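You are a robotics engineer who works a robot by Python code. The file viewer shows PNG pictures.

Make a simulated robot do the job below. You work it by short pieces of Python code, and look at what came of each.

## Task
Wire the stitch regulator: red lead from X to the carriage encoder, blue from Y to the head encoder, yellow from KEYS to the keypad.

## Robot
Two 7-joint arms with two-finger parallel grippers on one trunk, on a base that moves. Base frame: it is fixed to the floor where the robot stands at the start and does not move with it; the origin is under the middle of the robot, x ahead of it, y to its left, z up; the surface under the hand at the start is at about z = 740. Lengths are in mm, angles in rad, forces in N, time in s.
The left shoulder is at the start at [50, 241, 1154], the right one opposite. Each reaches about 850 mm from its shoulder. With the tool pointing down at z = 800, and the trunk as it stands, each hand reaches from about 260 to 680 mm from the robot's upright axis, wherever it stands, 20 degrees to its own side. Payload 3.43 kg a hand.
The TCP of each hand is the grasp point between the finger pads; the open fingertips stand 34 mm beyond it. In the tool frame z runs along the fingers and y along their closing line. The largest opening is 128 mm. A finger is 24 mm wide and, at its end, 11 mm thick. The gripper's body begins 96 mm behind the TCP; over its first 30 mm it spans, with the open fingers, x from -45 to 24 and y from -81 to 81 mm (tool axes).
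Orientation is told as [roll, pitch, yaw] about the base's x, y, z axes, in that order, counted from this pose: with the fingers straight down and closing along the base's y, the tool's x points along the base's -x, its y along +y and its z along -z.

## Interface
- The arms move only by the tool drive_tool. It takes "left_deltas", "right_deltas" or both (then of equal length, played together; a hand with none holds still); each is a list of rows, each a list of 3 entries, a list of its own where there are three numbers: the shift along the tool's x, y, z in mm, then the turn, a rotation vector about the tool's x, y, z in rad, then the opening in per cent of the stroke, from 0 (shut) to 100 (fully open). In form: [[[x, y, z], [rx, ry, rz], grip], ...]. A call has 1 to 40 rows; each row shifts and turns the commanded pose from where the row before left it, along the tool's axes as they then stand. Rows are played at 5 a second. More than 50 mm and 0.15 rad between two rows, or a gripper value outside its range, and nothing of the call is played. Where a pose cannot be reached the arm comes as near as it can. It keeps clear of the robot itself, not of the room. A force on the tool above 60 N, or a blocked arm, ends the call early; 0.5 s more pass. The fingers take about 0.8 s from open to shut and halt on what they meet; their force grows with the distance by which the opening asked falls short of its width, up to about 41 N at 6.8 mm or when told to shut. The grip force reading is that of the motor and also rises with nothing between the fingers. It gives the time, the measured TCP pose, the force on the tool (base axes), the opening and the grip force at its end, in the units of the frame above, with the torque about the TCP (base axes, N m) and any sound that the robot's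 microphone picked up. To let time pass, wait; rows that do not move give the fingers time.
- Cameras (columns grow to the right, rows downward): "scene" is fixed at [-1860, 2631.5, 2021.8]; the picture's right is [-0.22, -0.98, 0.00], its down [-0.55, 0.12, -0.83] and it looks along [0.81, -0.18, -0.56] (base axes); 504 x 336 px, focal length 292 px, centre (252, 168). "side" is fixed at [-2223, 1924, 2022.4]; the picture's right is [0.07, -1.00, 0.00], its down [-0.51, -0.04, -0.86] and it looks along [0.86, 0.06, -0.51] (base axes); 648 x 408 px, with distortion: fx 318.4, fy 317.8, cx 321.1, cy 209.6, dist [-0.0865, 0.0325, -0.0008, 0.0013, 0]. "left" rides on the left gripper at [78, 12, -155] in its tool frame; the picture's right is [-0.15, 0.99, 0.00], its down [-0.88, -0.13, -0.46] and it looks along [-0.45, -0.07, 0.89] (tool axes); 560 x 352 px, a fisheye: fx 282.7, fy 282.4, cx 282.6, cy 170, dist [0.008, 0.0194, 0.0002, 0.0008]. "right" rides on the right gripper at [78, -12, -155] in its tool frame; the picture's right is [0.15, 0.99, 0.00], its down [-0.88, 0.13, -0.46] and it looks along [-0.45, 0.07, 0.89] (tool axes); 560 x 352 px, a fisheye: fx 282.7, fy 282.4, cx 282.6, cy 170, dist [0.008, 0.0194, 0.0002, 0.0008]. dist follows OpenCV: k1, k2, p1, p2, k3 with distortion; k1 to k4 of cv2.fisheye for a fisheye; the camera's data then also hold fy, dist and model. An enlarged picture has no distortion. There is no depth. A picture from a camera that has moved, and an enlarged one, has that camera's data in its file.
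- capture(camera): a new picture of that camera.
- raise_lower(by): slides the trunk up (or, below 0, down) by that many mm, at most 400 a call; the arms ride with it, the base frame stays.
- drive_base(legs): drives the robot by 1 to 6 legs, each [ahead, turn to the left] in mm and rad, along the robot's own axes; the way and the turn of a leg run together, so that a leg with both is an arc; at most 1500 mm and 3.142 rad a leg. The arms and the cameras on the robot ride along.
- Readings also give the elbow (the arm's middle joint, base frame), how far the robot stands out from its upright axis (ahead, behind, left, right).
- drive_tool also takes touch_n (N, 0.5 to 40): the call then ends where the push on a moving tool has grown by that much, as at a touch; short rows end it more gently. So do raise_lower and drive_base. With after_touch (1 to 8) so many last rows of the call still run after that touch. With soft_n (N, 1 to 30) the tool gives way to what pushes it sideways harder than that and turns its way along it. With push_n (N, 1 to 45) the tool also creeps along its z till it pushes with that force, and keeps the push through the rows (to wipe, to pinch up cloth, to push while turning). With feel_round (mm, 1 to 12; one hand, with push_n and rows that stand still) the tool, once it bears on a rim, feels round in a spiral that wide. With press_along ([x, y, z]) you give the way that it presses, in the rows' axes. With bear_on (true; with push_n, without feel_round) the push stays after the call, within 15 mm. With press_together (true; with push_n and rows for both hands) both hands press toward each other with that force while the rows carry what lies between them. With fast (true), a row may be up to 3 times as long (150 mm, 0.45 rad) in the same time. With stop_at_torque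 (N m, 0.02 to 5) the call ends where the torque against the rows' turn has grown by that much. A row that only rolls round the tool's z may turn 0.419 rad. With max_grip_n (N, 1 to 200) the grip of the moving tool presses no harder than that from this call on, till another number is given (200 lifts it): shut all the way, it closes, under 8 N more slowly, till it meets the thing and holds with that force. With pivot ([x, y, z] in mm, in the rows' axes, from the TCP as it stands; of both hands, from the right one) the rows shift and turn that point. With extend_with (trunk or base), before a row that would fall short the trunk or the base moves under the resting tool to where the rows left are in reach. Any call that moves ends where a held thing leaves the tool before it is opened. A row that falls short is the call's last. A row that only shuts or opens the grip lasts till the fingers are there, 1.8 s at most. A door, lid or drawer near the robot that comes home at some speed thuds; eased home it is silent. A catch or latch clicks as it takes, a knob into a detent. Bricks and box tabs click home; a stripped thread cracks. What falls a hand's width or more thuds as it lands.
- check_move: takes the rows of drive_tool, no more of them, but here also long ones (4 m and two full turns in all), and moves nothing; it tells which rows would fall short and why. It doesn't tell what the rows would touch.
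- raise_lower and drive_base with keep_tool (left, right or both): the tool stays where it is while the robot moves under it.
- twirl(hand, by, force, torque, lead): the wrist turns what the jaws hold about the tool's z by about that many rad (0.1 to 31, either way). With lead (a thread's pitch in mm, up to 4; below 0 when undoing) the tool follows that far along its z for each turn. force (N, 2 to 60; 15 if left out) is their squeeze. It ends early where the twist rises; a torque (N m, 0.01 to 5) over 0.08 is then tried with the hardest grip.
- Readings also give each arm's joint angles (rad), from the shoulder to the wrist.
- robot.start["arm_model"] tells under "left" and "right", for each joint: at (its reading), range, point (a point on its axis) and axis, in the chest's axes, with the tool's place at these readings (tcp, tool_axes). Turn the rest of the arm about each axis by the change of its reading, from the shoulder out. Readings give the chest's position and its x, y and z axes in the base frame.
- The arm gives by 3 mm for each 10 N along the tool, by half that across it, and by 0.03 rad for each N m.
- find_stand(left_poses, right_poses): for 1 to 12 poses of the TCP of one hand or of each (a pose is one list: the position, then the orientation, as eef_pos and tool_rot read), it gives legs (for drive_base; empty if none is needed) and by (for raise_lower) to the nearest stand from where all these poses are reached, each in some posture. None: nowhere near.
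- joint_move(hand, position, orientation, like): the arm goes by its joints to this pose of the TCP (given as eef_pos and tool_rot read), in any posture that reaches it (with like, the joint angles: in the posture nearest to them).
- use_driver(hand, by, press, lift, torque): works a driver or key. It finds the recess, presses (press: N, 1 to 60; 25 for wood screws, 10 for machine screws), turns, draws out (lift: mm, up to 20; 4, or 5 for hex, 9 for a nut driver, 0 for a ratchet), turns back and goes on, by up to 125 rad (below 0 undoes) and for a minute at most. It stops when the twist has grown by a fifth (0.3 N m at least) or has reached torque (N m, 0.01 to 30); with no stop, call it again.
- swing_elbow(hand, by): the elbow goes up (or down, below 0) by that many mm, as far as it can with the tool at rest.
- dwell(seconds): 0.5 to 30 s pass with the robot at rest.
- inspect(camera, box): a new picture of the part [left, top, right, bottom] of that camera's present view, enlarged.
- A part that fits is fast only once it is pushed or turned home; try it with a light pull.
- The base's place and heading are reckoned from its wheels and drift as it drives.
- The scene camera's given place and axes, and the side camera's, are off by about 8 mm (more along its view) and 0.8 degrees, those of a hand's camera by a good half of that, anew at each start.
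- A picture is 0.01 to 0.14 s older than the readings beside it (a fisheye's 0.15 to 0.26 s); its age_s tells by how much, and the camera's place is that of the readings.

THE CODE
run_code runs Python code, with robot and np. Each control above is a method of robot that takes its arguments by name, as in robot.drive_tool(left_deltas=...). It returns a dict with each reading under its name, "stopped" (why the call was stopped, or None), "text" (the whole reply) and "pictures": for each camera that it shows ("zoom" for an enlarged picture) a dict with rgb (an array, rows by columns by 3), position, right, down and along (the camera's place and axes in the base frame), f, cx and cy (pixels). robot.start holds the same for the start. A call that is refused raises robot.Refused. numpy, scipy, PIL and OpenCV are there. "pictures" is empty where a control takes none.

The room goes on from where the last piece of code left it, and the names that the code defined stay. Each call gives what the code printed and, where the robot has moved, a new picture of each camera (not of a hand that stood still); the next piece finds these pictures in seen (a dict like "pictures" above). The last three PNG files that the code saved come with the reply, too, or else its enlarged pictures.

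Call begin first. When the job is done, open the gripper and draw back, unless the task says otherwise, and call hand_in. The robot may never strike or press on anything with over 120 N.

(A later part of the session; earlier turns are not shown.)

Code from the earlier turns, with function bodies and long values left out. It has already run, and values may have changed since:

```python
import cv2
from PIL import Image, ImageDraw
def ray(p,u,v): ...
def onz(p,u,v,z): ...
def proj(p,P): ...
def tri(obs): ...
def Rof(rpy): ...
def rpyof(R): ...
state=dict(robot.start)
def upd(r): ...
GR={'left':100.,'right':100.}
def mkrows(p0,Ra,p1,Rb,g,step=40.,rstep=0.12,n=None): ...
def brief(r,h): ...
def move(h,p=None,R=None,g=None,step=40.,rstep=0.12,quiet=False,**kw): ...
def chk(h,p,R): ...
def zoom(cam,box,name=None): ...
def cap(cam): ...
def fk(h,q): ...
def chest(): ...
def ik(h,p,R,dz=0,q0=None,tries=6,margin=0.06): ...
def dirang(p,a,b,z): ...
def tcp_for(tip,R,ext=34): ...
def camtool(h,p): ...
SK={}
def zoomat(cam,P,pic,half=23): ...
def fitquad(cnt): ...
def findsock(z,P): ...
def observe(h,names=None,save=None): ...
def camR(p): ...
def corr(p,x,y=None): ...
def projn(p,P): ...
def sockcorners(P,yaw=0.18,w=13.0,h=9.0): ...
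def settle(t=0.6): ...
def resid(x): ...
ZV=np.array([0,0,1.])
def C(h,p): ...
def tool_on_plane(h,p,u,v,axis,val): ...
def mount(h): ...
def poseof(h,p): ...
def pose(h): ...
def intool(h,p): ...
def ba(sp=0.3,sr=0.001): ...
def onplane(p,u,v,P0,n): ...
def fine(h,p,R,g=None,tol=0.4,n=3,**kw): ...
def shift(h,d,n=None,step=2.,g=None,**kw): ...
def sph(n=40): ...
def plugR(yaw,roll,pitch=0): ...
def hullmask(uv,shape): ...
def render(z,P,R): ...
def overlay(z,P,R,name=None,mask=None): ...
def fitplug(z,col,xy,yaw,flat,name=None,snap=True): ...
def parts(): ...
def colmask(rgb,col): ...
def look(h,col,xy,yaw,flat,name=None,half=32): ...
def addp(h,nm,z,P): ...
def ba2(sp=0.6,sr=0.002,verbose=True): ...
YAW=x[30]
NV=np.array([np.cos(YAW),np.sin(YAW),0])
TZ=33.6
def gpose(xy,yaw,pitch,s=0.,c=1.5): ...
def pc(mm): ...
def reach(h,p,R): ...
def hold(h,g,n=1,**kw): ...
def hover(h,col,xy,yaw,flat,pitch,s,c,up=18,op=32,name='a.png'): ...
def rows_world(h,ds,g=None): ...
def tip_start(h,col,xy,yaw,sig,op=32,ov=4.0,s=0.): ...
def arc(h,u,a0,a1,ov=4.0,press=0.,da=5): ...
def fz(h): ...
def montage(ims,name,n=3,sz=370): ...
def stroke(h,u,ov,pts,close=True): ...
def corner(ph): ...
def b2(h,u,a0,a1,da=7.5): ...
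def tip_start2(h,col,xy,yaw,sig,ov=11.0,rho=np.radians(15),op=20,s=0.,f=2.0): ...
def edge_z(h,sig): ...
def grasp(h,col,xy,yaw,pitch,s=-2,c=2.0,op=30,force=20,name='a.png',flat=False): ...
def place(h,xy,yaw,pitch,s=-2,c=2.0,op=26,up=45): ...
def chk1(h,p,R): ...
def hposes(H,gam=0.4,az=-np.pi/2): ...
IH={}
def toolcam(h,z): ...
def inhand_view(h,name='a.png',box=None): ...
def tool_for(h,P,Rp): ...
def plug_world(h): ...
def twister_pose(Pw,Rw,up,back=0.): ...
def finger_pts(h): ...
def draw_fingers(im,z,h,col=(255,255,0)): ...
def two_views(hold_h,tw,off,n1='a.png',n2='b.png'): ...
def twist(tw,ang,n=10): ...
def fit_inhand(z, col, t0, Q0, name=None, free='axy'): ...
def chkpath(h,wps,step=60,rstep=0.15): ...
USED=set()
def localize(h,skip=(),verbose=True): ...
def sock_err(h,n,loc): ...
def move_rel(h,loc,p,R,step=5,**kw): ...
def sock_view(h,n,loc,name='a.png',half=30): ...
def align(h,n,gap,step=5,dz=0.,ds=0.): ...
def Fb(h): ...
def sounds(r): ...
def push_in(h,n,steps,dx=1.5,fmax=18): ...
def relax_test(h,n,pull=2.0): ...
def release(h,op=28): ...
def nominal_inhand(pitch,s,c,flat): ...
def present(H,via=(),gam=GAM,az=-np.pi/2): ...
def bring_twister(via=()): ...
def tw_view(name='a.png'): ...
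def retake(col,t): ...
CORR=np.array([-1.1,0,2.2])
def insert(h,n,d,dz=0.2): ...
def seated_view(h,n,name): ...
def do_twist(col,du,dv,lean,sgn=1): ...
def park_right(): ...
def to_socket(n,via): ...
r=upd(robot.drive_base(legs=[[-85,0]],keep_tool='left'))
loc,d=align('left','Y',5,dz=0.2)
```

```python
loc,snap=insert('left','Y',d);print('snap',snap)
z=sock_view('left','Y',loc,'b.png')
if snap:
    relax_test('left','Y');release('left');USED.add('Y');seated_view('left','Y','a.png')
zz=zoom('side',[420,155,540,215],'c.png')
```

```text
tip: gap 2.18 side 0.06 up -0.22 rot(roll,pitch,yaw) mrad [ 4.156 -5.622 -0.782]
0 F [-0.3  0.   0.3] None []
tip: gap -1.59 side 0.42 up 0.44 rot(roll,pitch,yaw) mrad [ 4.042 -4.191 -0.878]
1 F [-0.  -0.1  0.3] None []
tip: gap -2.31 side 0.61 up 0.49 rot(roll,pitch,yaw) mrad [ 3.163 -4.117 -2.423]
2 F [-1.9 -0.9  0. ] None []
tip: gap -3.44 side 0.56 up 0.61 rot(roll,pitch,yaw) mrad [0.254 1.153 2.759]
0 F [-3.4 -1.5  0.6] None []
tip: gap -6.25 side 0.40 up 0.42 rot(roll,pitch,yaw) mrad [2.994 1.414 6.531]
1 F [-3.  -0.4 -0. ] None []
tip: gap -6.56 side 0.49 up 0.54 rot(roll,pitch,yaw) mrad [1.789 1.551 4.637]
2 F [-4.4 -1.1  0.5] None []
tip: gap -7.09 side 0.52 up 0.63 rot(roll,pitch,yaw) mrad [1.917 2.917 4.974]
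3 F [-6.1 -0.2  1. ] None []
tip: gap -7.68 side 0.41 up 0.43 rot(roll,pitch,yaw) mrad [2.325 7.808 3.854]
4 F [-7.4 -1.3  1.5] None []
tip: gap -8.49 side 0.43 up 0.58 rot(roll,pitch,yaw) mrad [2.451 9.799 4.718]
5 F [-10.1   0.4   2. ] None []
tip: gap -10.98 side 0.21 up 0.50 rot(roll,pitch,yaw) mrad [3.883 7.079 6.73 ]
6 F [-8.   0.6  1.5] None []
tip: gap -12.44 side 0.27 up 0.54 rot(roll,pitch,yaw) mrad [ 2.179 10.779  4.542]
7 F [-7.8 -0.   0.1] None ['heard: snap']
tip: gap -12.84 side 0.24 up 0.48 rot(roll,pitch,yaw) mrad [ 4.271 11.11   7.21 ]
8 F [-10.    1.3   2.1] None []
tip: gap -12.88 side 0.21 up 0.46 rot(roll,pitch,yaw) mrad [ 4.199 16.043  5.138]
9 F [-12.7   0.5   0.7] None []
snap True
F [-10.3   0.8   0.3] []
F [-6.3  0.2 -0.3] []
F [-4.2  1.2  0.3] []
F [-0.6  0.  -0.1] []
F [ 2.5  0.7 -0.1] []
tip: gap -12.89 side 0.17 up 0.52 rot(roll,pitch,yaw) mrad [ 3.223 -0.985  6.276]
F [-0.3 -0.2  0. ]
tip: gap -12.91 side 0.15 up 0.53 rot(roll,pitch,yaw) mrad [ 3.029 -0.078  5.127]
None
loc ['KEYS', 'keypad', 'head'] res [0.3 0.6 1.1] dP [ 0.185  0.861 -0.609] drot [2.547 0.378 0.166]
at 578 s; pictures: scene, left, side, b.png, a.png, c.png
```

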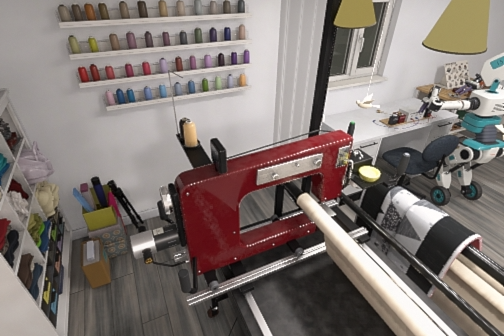

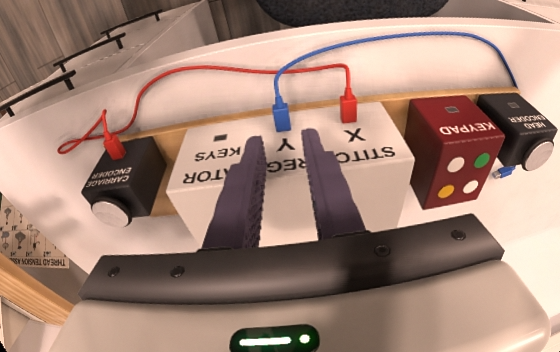

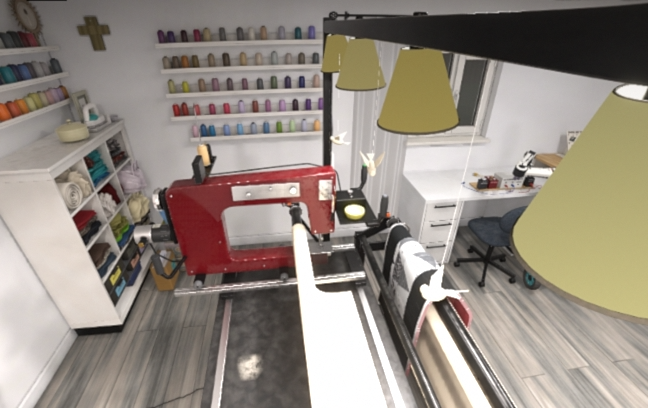

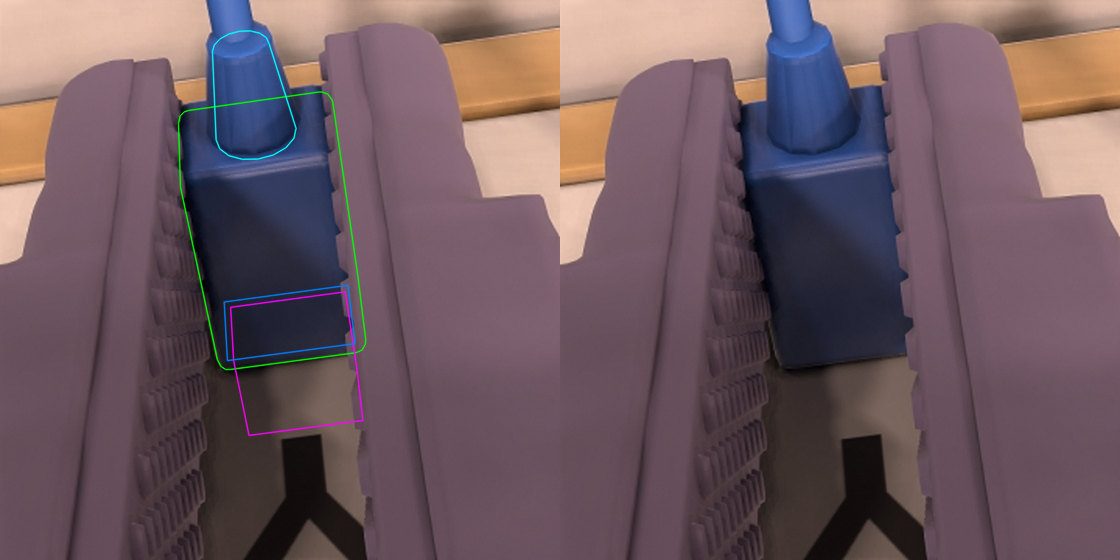

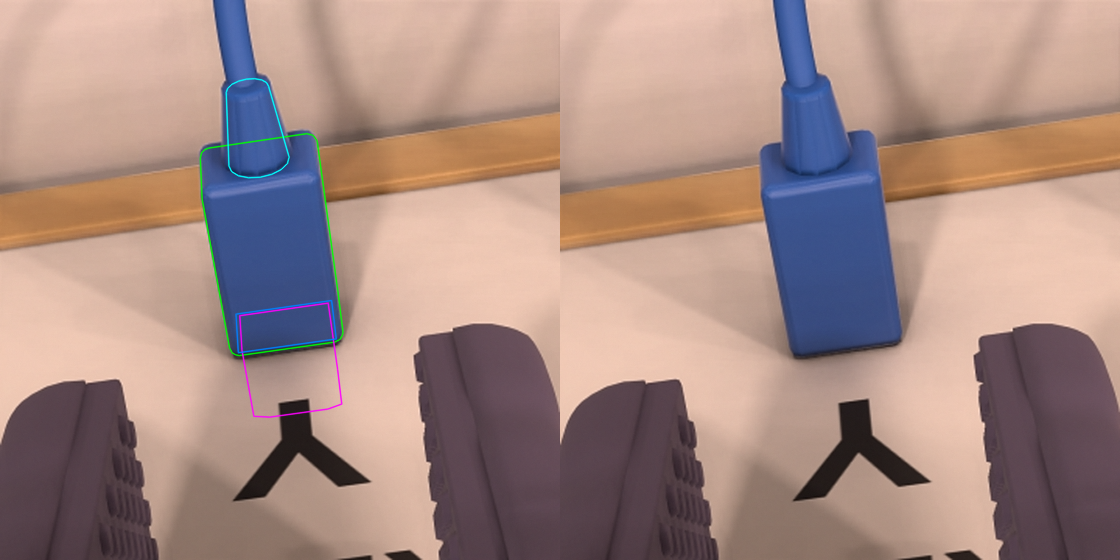

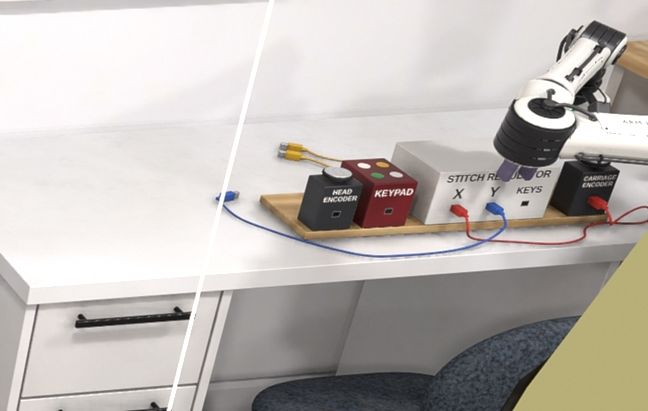

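```python
r=move('left',[345,420,950],Rof([0,-0.1,0.1]))
r=move('left',[350,620,950],Rof([0,0.1,-0.7]),g=pc(60))
r=upd(robot.drive_base(legs=[[88,0]]));print(r['stopped'],r['robot x, y, heading'])
r=move('left',[470,745,890],Rof([0,0.35,-1.3]));settle()
pl=C('left',cap('left'))
M=colmask(pl['rgb'],'blue');O=cv2.morphologyEx(M,cv2.MORPH_OPEN,np.ones((7,7)));n,lab,st,ce=cv2.connectedComponentsWithStats(O.astype(np.uint8))
for c,s_ in zip(ce[1:],st[1:]): print(c,s_[4],onz(pl,*c,747.5))
z=zoomat('left',np.array([500,790,747.]),pl,50);Image.fromarray(z['rgb']).save('a.png')
```

```text
left t 579.1 pos [343.7, 418.9, 951.4] rot [-0.001, -0.095, 0.098] F [-0.5, -0.1, -0.5] w 27.7 gf 0.0 STOP: None
left t 581.2 pos [349.3, 621.0, 948.7] rot [0.002, 0.104, -0.699] F [0.5, -1.0, 0.1] w 59.5 gf 0.1 STOP: None
None [90.5, -0.2, -0.003]
left t 584.2 pos [468.8, 745.1, 888.5] rot [-0.003, 0.349, -1.305] F [-0.1, 0.6, 0.6] w 59.5 gf 0.1 STOP: None
[322.064 117.915] 141 [499.757 789.865 747.5  ]
at 585 s; pictures: scene, right, left, side, a.png
```

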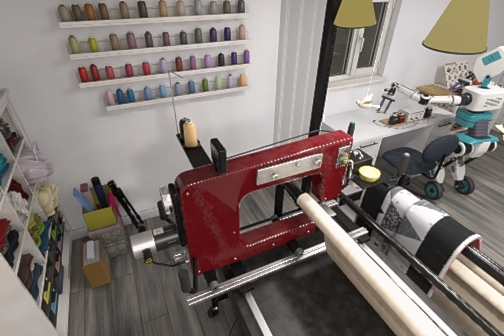

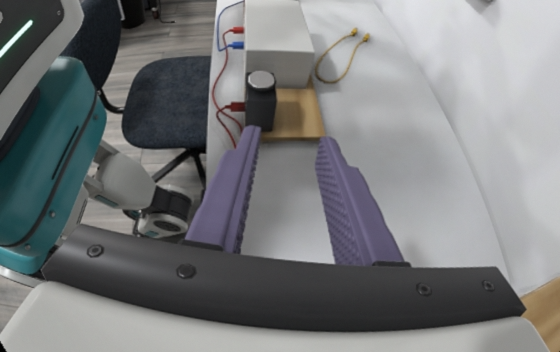

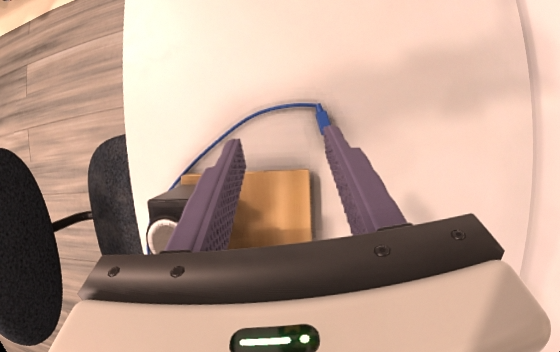

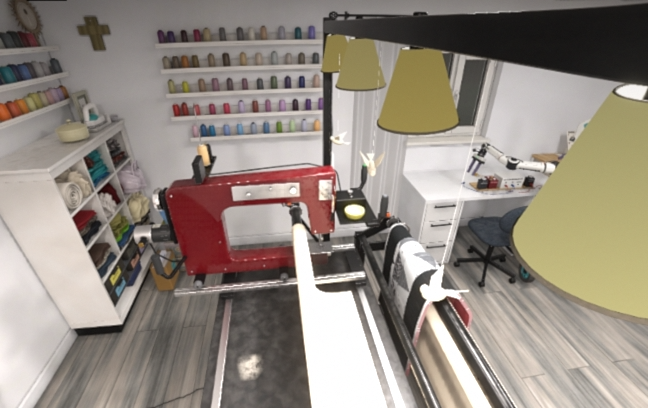

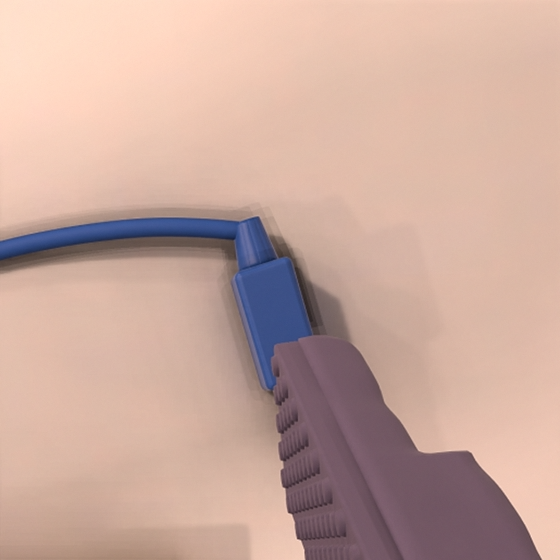

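```python
r=move('left',[492,765,850],Rof([0,0.4,-1.4]),g=pc(44));settle()
o=look('left','blue',[500,788],-1.2,False,'a.png',half=45)
o_=look('left','blue',[500,788],-1.2,True,'b.png',half=45)
for dy in(0,-0.15,-0.3):
    for pb in(0.3,0.36):
        p,R=gpose(o[0],o[1]+dy,pb,-5,2);print(dy,pb,chk('left',p,R)[:150])
```

```text
left t 585.7 pos [492.8, 764.2, 850.4] rot [-0.007, 0.398, -1.403] F [-0.4, -0.6, 0.3] w 43.6 gf 0.1 STOP: None
plug [502.509 783.311 747.5  ] yaw -1.137 upright fill 0.988 score 13931
plug [502.31 783.25 746.  ] yaw -1.146 flat fill 0.829 score 11130
0 0.3 left hand would fall short: row 3 (row 3: joint 4 at its end (1 is at the shoulder); short by 10.0 mm and 0.035 rad; no clear posture reaches the last
0 0.36 every row is in reach
-0.15 0.3 every row is in reach
-0.15 0.36 every row is in reach
-0.3 0.3 every row is in reach
-0.3 0.36 every row is in reach
at 586 s; pictures: scene, left, side, a.png, b.png
```

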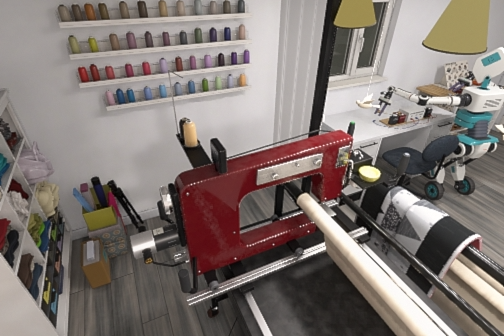

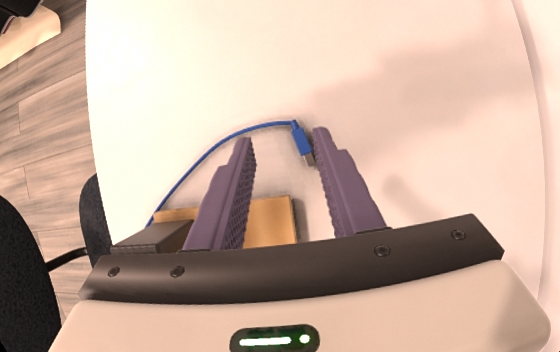

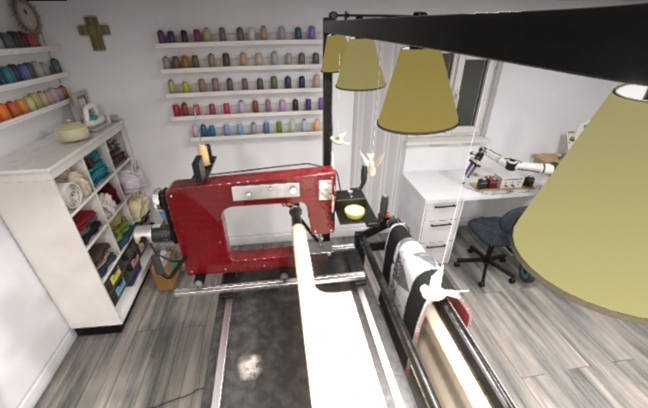

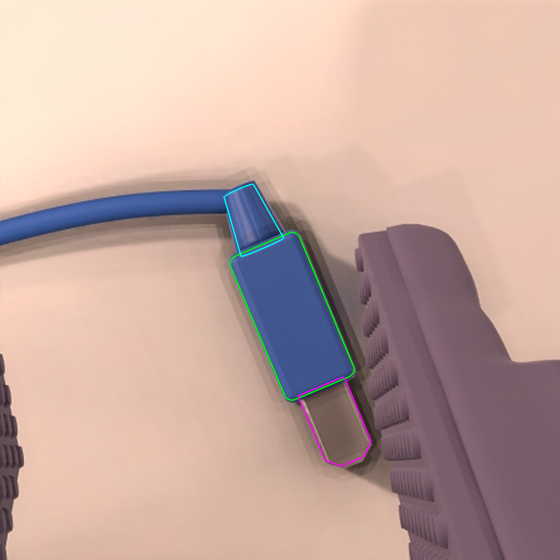

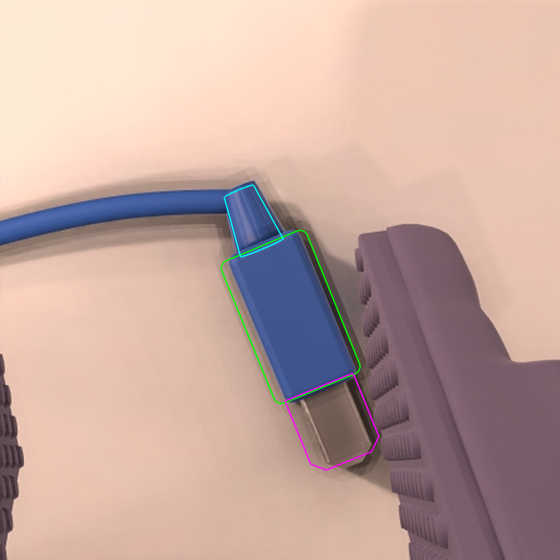

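```python
def grasp2(h,col,xy,yaw,pitch,dy=0.,s=-2,c=2.0,op=28,force=25):
    p,R=gpose(xy,yaw+dy,pitch,s,c);assert reach(h,p+[0,0,20],R)
    move(h,p+[0,0,20],R,g=pc(op),step=20,quiet=True);settle()
    o=look(h,col,xy,yaw,False,'a.png',half=45)
    p,R=gpose(o[0],o[1]+dy,pitch,s,c);assert reach(h,p,R)
    r=move(h,p,R,step=4,touch_n=4)
    assert not r['stopped']
    r=hold(h,0,n=2,max_grip_n=force);brief(r,h)
    IH[h]=nominal_inhand(pitch,s,c,False)
    return o
PB=0.32
o=grasp2('left','blue',o[0],o[1],PB,dy=-0.17,s=-4.5)
shift('left',[-25,0,35],step=10);settle()
z=inhand_view('left','b.png')
```

```text
plug [502.43  784.113 747.5  ] yaw -1.142 upright fill 0.956 score 21749
left t 589.3 pos [504.1, 779.4, 778.0] rot [0.002, 0.319, -1.311] F [-1.0, 0.3, 0.4] w 27.5 gf 0.0 STOP: None
left t 590.7 pos [503.9, 779.5, 778.0] rot [0.002, 0.319, -1.311] F [-0.2, 0.0, -0.4] w 11.1 gf 25.3 STOP: None
at 593 s; pictures: scene, left, side, a.png, b.png
```

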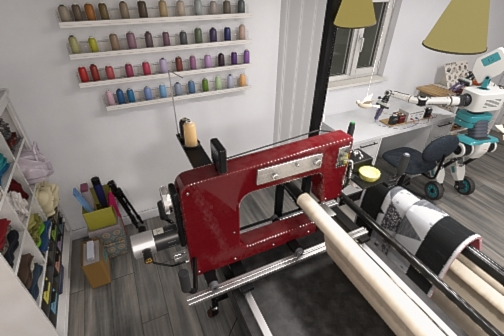

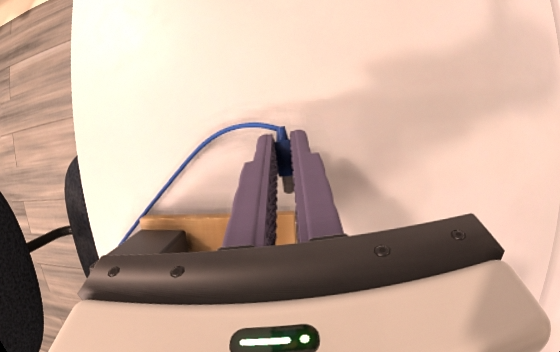

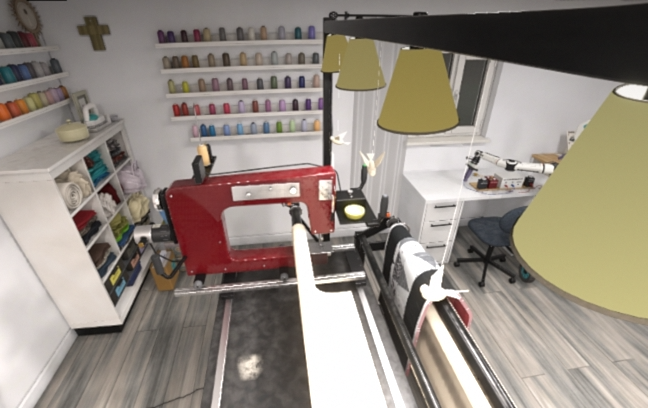

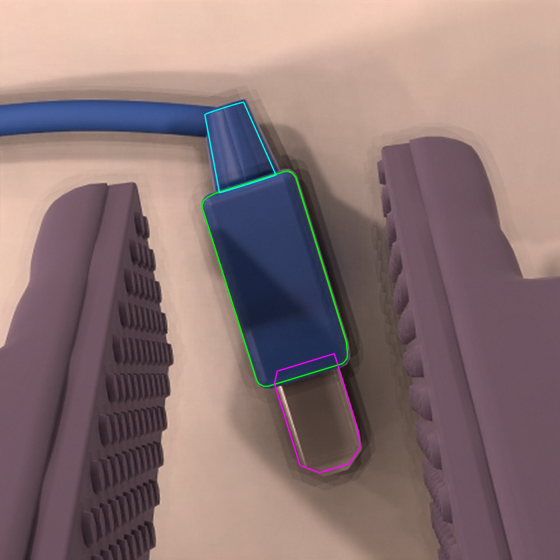

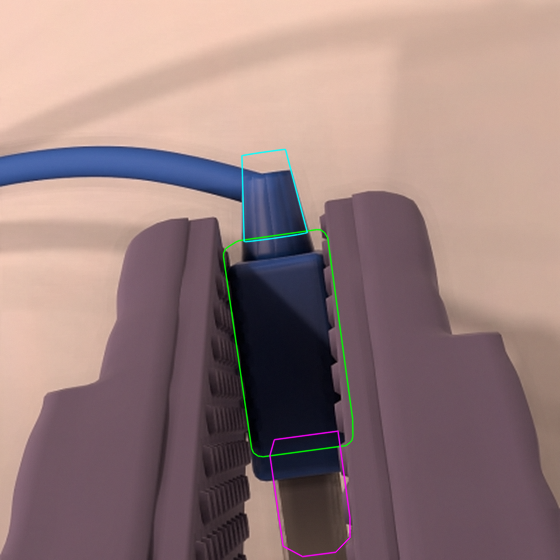

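```python
t0,Q0=IH['left'];IH['left']=(t0+Q0[:,0]*2.8,Q0);z=inhand_view('left','c.png')
via=[tool_for('left',[380,790,810],plugR(-1.45,np.pi/2)),tool_for('left',[305,720,850],plugR(-1.5,np.pi/2,-0.2)),tool_for('left',[320,580,910],plugR(-1.5,np.pi/2,-0.3))]
H=np.array([370,440,940.])
present(H,via=via)
zz=zoom('side',[420,155,540,215],'b.png')
Pw,Rw=plug_world('left');pt,Rt=twister_pose(Pw,Rw,ZV,0)
z=bring_twister(via=[(np.array([480,30,1020.]),Rt)])
```

```text
left t 594.2 pos [379.6, 787.2, 840.3] rot [-0.005, 0.318, -1.447] F [0.0, 0.2, 0.2] w 11.1 gf 25.1 STOP: None
left t 596.4 pos [302.3, 722.3, 879.8] rot [-0.001, 0.128, -1.502] F [0.4, -0.1, -0.1] w 11.1 gf 25.2 STOP: None
left t 598.5 pos [318.5, 584.8, 938.9] rot [-0.001, 0.021, -1.5] F [-0.4, -0.4, -0.8] w 11.1 gf 25.0 STOP: None
left t 600.6 pos [368.7, 446.9, 968.3] rot [0.003, -0.078, -1.574] F [0.7, 0.3, 0.2] w 11.1 gf 25.4 STOP: None
right t 602.5 pos [479.6, 33.5, 1021.1] rot [0.01, 1.172, -1.563] F [-0.5, -0.2, 0.1] w 19.9 gf 0.0 STOP: None
right t 605.5 pos [368.8, 318.5, 987.3] rot [0.01, 1.172, -1.563] F [-0.5, -0.6, -0.4] w 19.9 gf 0.1 STOP: None
right t 606.6 pos [368.3, 377.5, 965.7] rot [0.01, 1.172, -1.563] F [-0.5, 0.1, 0.8] w 19.9 gf 0.1 STOP: None
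right t 608.2 pos [368.4, 380.6, 962.8] rot [0.011, 1.173, -1.562] F [-0.2, 0.1, -0.6] w 19.9 gf 0.0 STOP: None
at 609 s; pictures: scene, right, left, side, c.png, b.png, a.png
```

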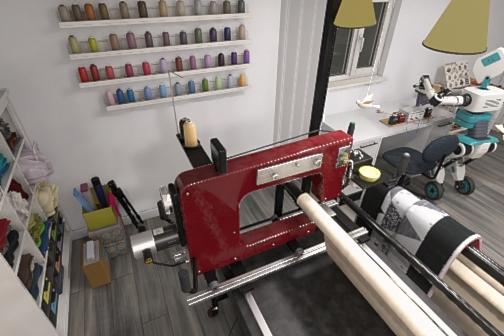

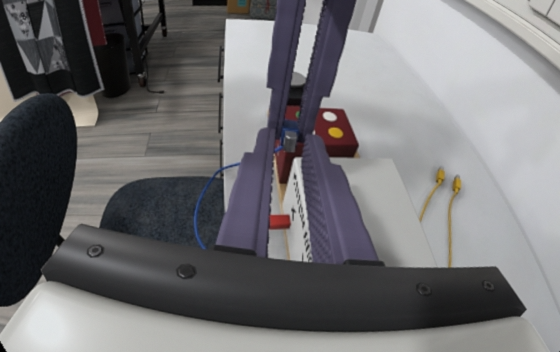

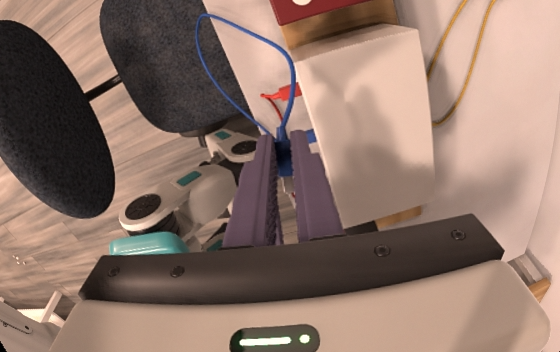

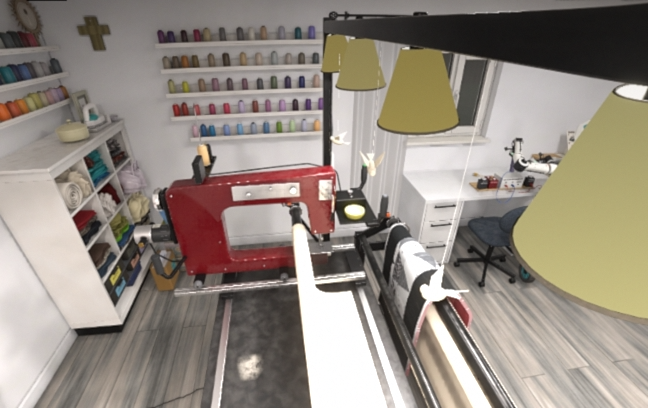

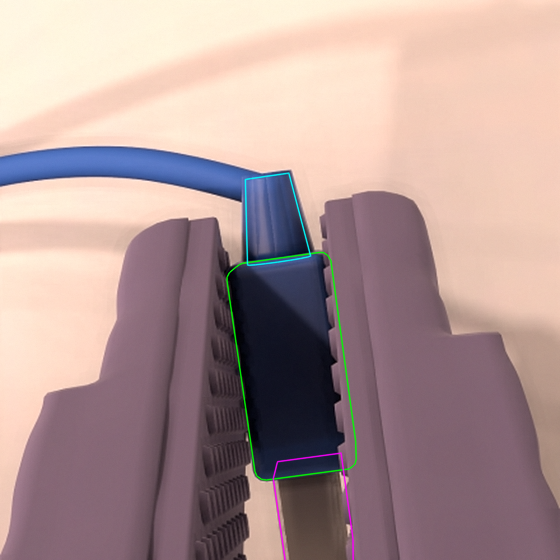

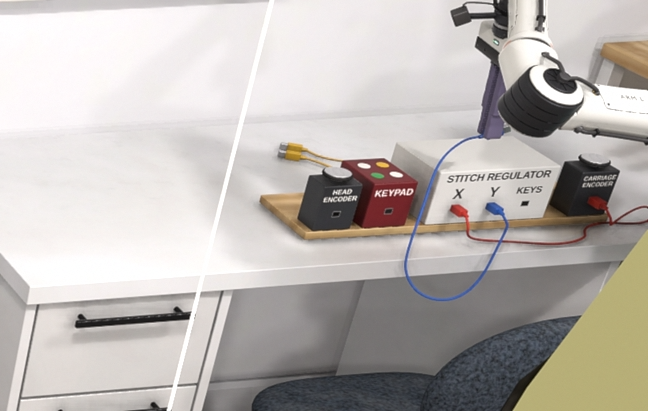

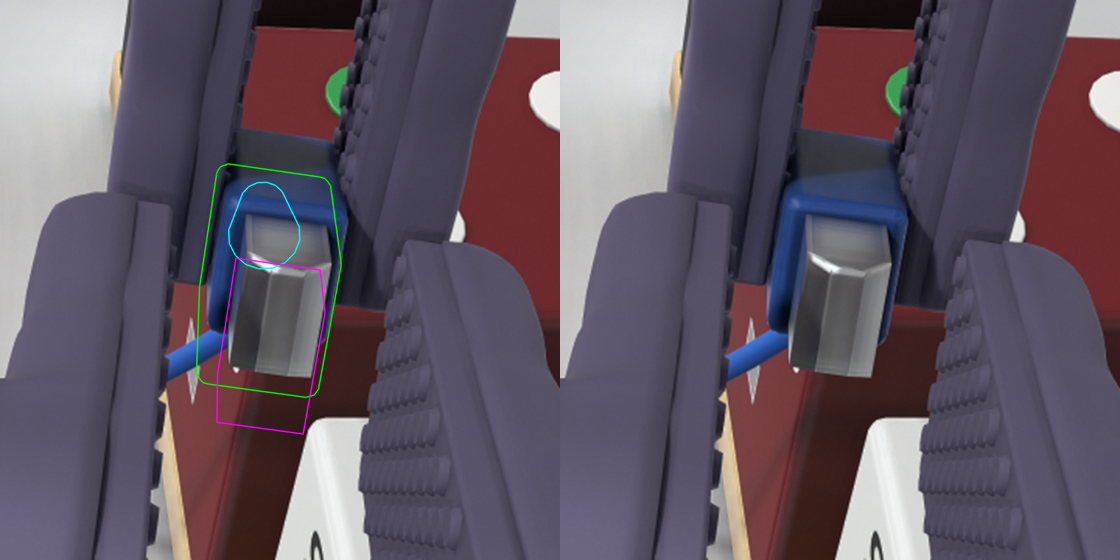

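```python
settle();print(state['text'])
Pw,Rw=plug_world('left');P,R=pose('right');print(Pw,Rw[:,0],P,'plug in right tool',R.T@(Pw-P),'wanted z',TZ+18.5)
z=tw_view()
```

```text
clock: 609.4
left_eef_pos: [368.2, 447.8, 968.6]
left_tool_rot: [0.003, -0.078, -1.574]
left_wrist_force: [-0.1, 0.3, -0.8]
left_mean force: [-0.22, 0.2, -0.25]
left_moment: [0.04, -0.04, -0.01]
left_gripper_width: 11.1
left_grasp_force: 25.4
left_joint angles: [1.065, 1.805, -0.644, 2.054, 1.96, -1.862, -1.196]
left_elbow: [95.5, 545.9, 1102.1]
right_eef_pos: [368.6, 380.7, 962.4]
right_tool_rot: [0.011, 1.173, -1.563]
right_wrist_force: [-0.1, 0.2, 0.2]
right_mean force: [0.07, 0.05, 0.01]
right_moment: [0.0, 0.0, 0.01]
right_gripper_width: 19.9
right_grasp_force: 0.1
right_joint angles: [1.384, -0.309, -1.459, 1.555, -2.194, 0.62, 0.469]
right_elbow: [422.4, -127.3, 1009.6]
trunk travel left (down, up): [-233.0, 168.0]
robot x, y, heading: [91.0, -0.2, -0.003]
stands out: [397.0, 280.0, 609.0, 305.0]
chest position: [91.4, 1.6, 1060.3]
chest axes: [[1.0, -0.0004, 0.0], [0.0004, 1.0, 0.0], [0.0, 0.0, 1.0]]
stops so far: 1
[369.055 439.463 940.006] [-0.004 -0.921  0.388] [367.025 381.471 962.225] plug in right tool [ 2.064  1.782 62.076] wanted z 52.1
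at 609 s; pictures: scene, side, a.png
```

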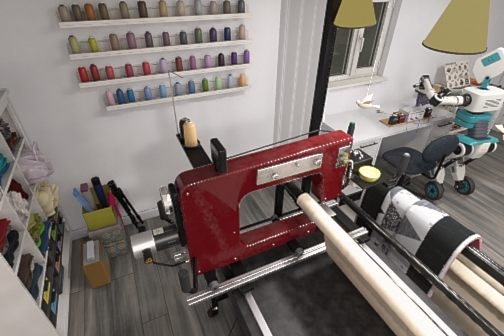

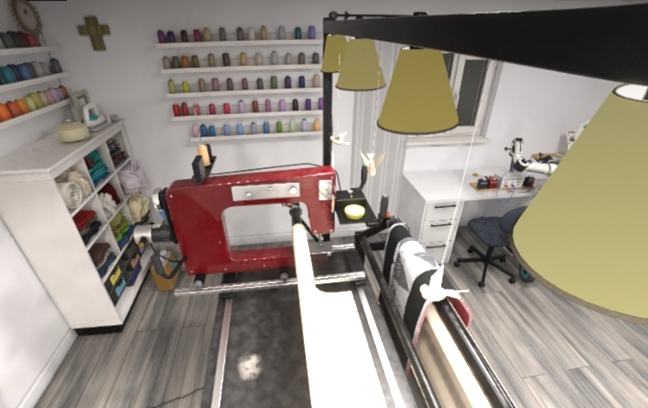

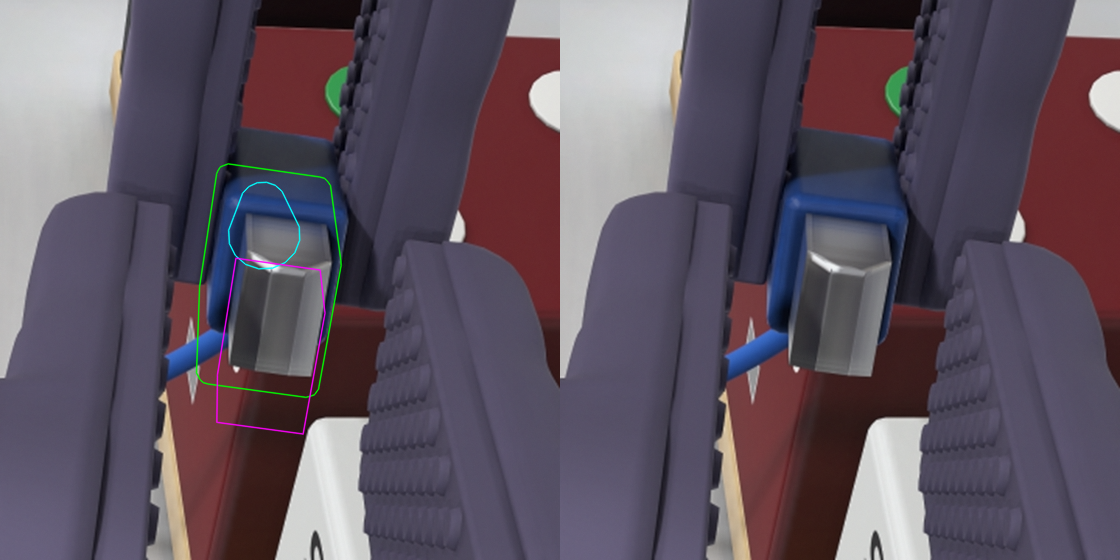

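```python
print(robot.check_move(right_deltas=[[[0,0,3],[0,0,0],GR['right']]]*6)['text'])
print(robot.check_move(right_deltas=[[[0,0,0],[0,0,np.pi/24],0]]*12)['text'])
P,R=pose('right')
r=shift('right',-R[:,2]*25+[15,0,0],step=10);settle()
P,R=pose('right');Pw,Rw=plug_world('left')
want=P+R@np.array([1.8,0,TZ+18.5+0.6])
r=move('left',pose('left')[0]+want-Pw+Rw[:,0]*-12,step=10);settle()
P,R=pose('right');Pw,Rw=plug_world('left');want=P+R@np.array([1.8,0,TZ+18.5+0.6])
r=shift('left',want-Pw,step=2,touch_n=3);settle();print(r['stopped'])
Pw,Rw=plug_world('left');P,R=pose('right');print('plug in right tool',R.T@(Pw-P))
print(robot.check_move(right_deltas=[[[0,0,3],[0,0,0],0]]+[[[0,0,0],[0,0,np.pi/24],0]]*12)['text'])
z=tw_view()
```

```text
right hand would fall short: row 3 (row 3: the arm would meet the robot's body; short by 3.0 mm and 0.0 rad; no clear posture reaches the last pose from here; it does with the tool turned by [0.192, 0.07, 0.175] rad about the base axes; with extend_with the robot looks for a place from which the rows are in reach)
every row is in reach
left t 612.0 pos [380.8, 425.5, 976.2] rot [0.003, -0.078, -1.574] F [0.3, -0.7, 1.4] w 11.1 gf 25.0 STOP: None
None
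plug in right tool [ 2.941  1.316 51.934]
every row is in reach
at 615 s; pictures: scene, right, left, side, a.png
```

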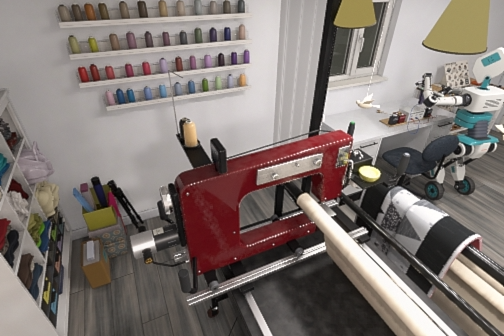

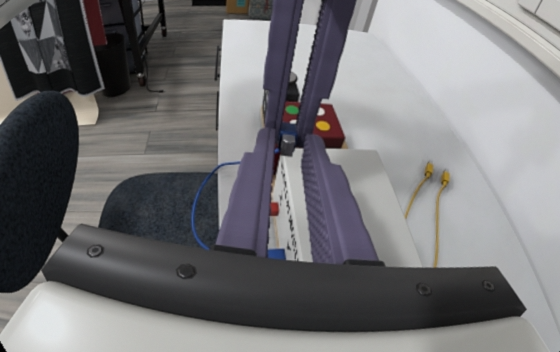

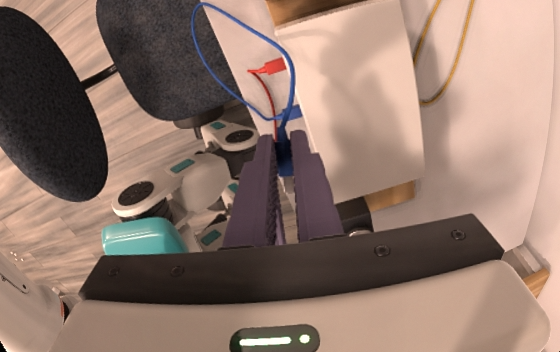

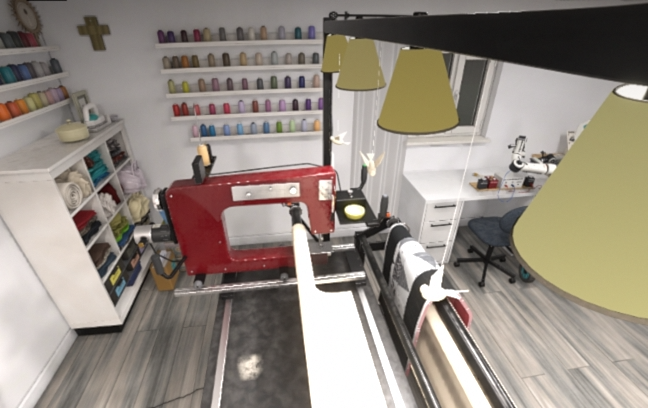

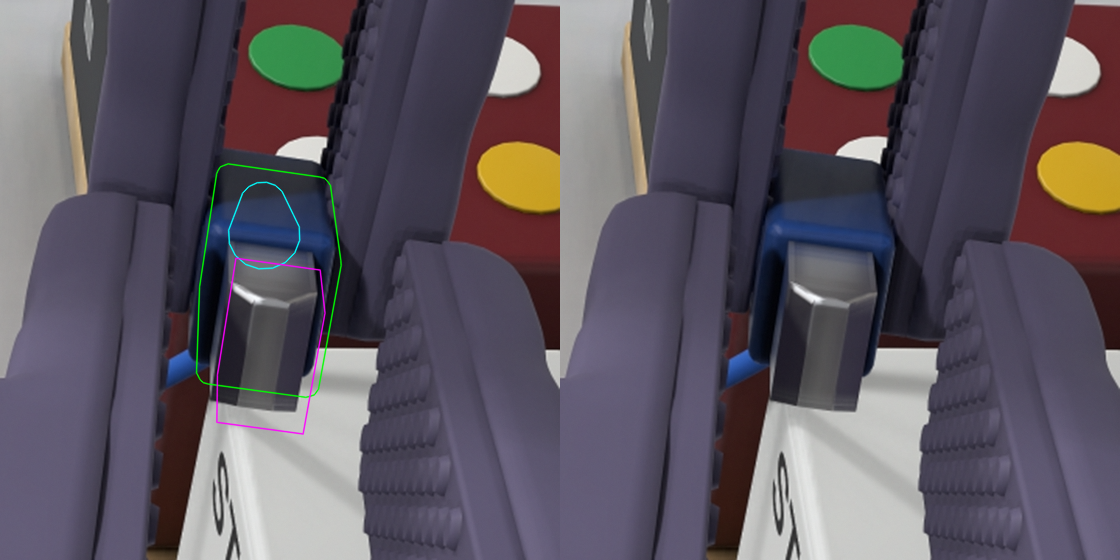

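```python
t,Q,v=do_twist('blue',-7,-18,PB)
assert abs(v[0])<4 and abs(v[1])<5
zi,z2=retake('blue',t)
```

```text
None
left [0.18, 0.01, -0.41] 11.1 25.1
right [-0.03, -0.04, 0.31] 6.6 34.4
right t 622.7 pos [382.4, 361.8, 973.6] rot [-1.177, 0.001, -3.142] F [-0.5, 0.1, -0.2] w 6.6 gf 34.3 STOP: None
in-hand shift along -0.49 side 1.18 yaw 0.012 fill 0.920
left t 626.1 pos [380.7, 431.5, 976.4] rot [-0.004, -0.677, -1.575] F [-0.6, -0.8, -0.3] w 38.3 gf 0.0 STOP: None
in-hand shift along 0.51 side 0.13 yaw -0.002 fill 0.867
None
in-hand shift along 0.36 side -0.17 yaw -0.002 fill 0.865
left [0.27, 0.09, 0.23] 13.7 40.7
right [-0.58, -0.23, -0.23] 6.6 34.1
at 634 s; pictures: scene, right, left, side, a.png, b.png, c.png
```

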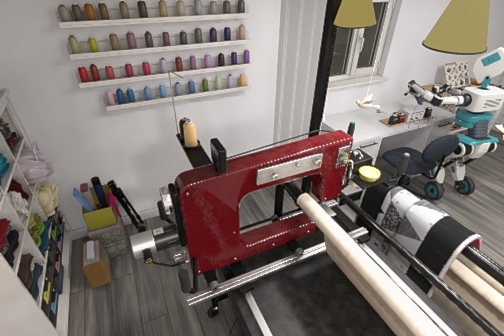

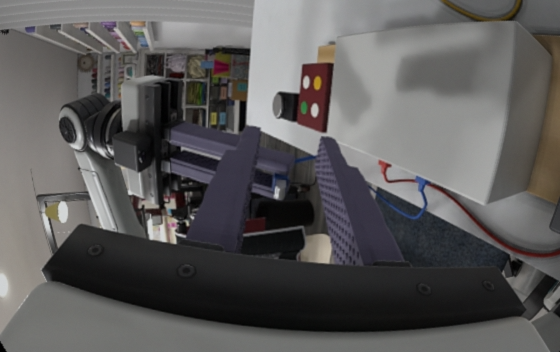

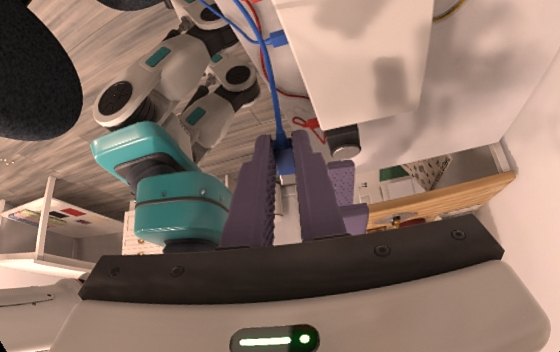

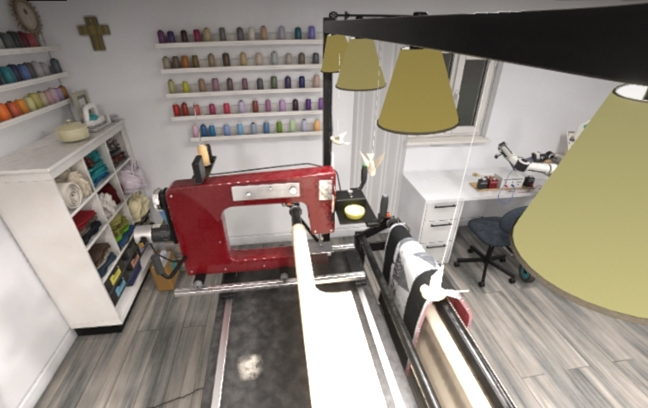

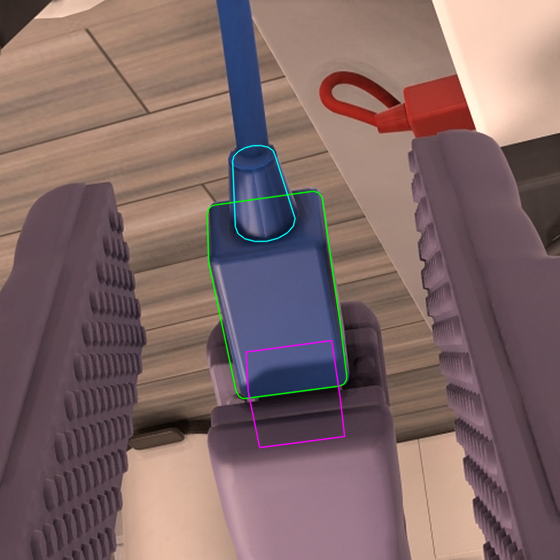

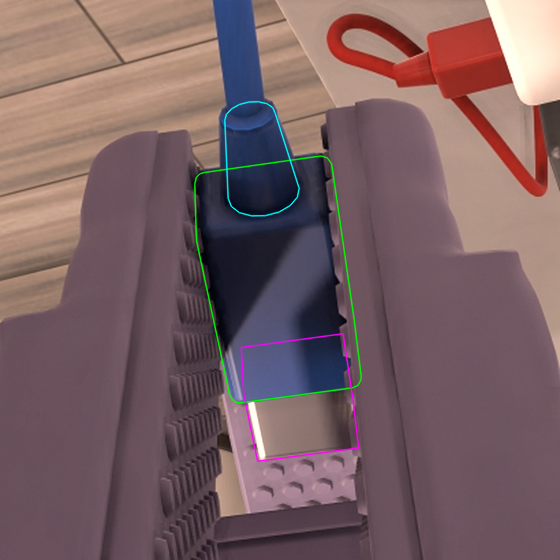

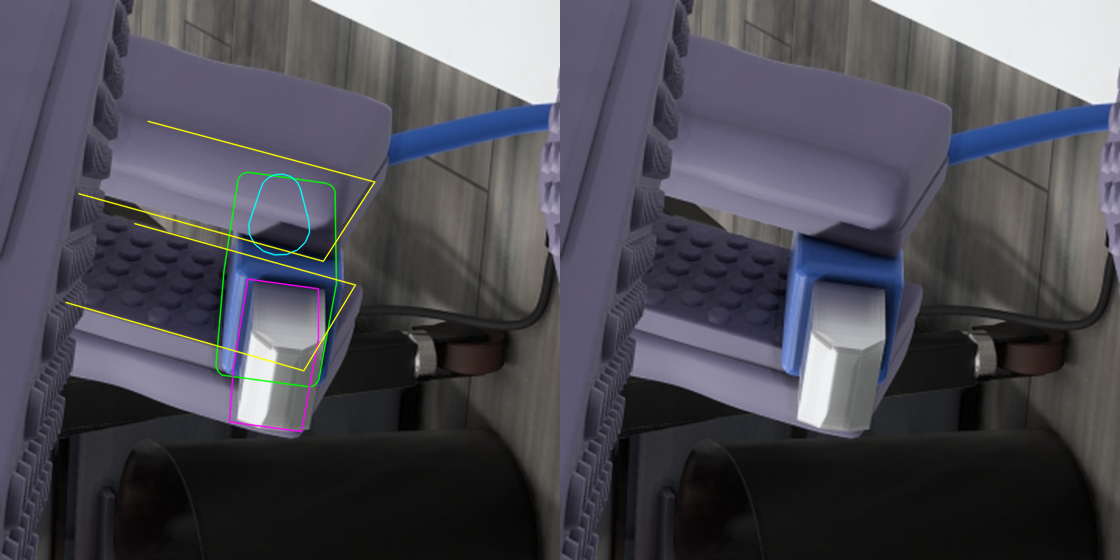

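```python
IH['left']=(IH['left'][0]+CORR*0.8,IH['left'][1])
park_right()
ok=to_socket('head',[tool_for('left',[340,520,920],plugR(-0.8,0)),tool_for('left',[305,620,880],plugR(0.0,0))])
if ok:
    loc,d=align('left','head',10,dz=0.2)
    loc,d=align('left','head',5,dz=0.2)
    z=sock_view('left','head',loc)
```

```text
right t 635.1 pos [448.3, 258.1, 1025.2] rot [-1.178, 0.004, 3.143] F [-0.5, 0.1, 0.8] w 40.0 gf 0.0 STOP: None
right t 638.3 pos [499.3, -58.2, 1023.0] rot [0.003, 1.002, -1.571] F [0.1, 1.1, 0.6] w 40.0 gf 0.1 STOP: None
every row is in reach
left t 640.4 pos [330.5, 529.5, 944.3] rot [0.005, -0.277, -0.801] F [-0.7, -0.4, -1.0] w 13.8 gf 41.0 STOP: None
left t 642.7 pos [290.7, 620.0, 904.8] rot [-0.005, -0.281, 0.003] F [0.1, -0.5, -0.1] w 13.8 gf 41.2 STOP: None
left t 643.9 pos [286.2, 646.9, 859.7] rot [0.007, -0.276, 0.177] F [0.1, -1.2, 0.5] w 13.8 gf 41.0 STOP: None
loc ['KEYS', 'keypad'] res [0.6 0.8] dP [-0.82   0.874 -1.669] drot [-0.709 -0.19  -2.361]
tip: gap 29.76 side -0.73 up 44.58 rot(roll,pitch,yaw) mrad [ 3.751  1.03  -3.488]
loc ['keypad'] res [0.3] dP [-0.061 -0.555 -1.334] drot [-0.661  0.181 -0.181]
tip: gap 9.63 side 0.84 up -0.89 rot(roll,pitch,yaw) mrad [-1.255  3.636 -0.513]
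loc ['keypad'] res [0.2] dP [-0.556 -0.353 -0.88 ] drot [-0.395  0.29  -0.249]
tip: gap 10.08 side 1.14 up -0.44 rot(roll,pitch,yaw) mrad [-0.974  3.697 -0.581]
loc ['keypad'] res [0.4] dP [ 0.876  0.09  -1.442] drot [ 0.127 -0.165 -0.074]
tip: gap 3.91 side -0.58 up -0.46 rot(roll,pitch,yaw) mrad [-6.595 -3.526  7.787]
at 649 s; pictures: scene, right, left, side, a.png
```

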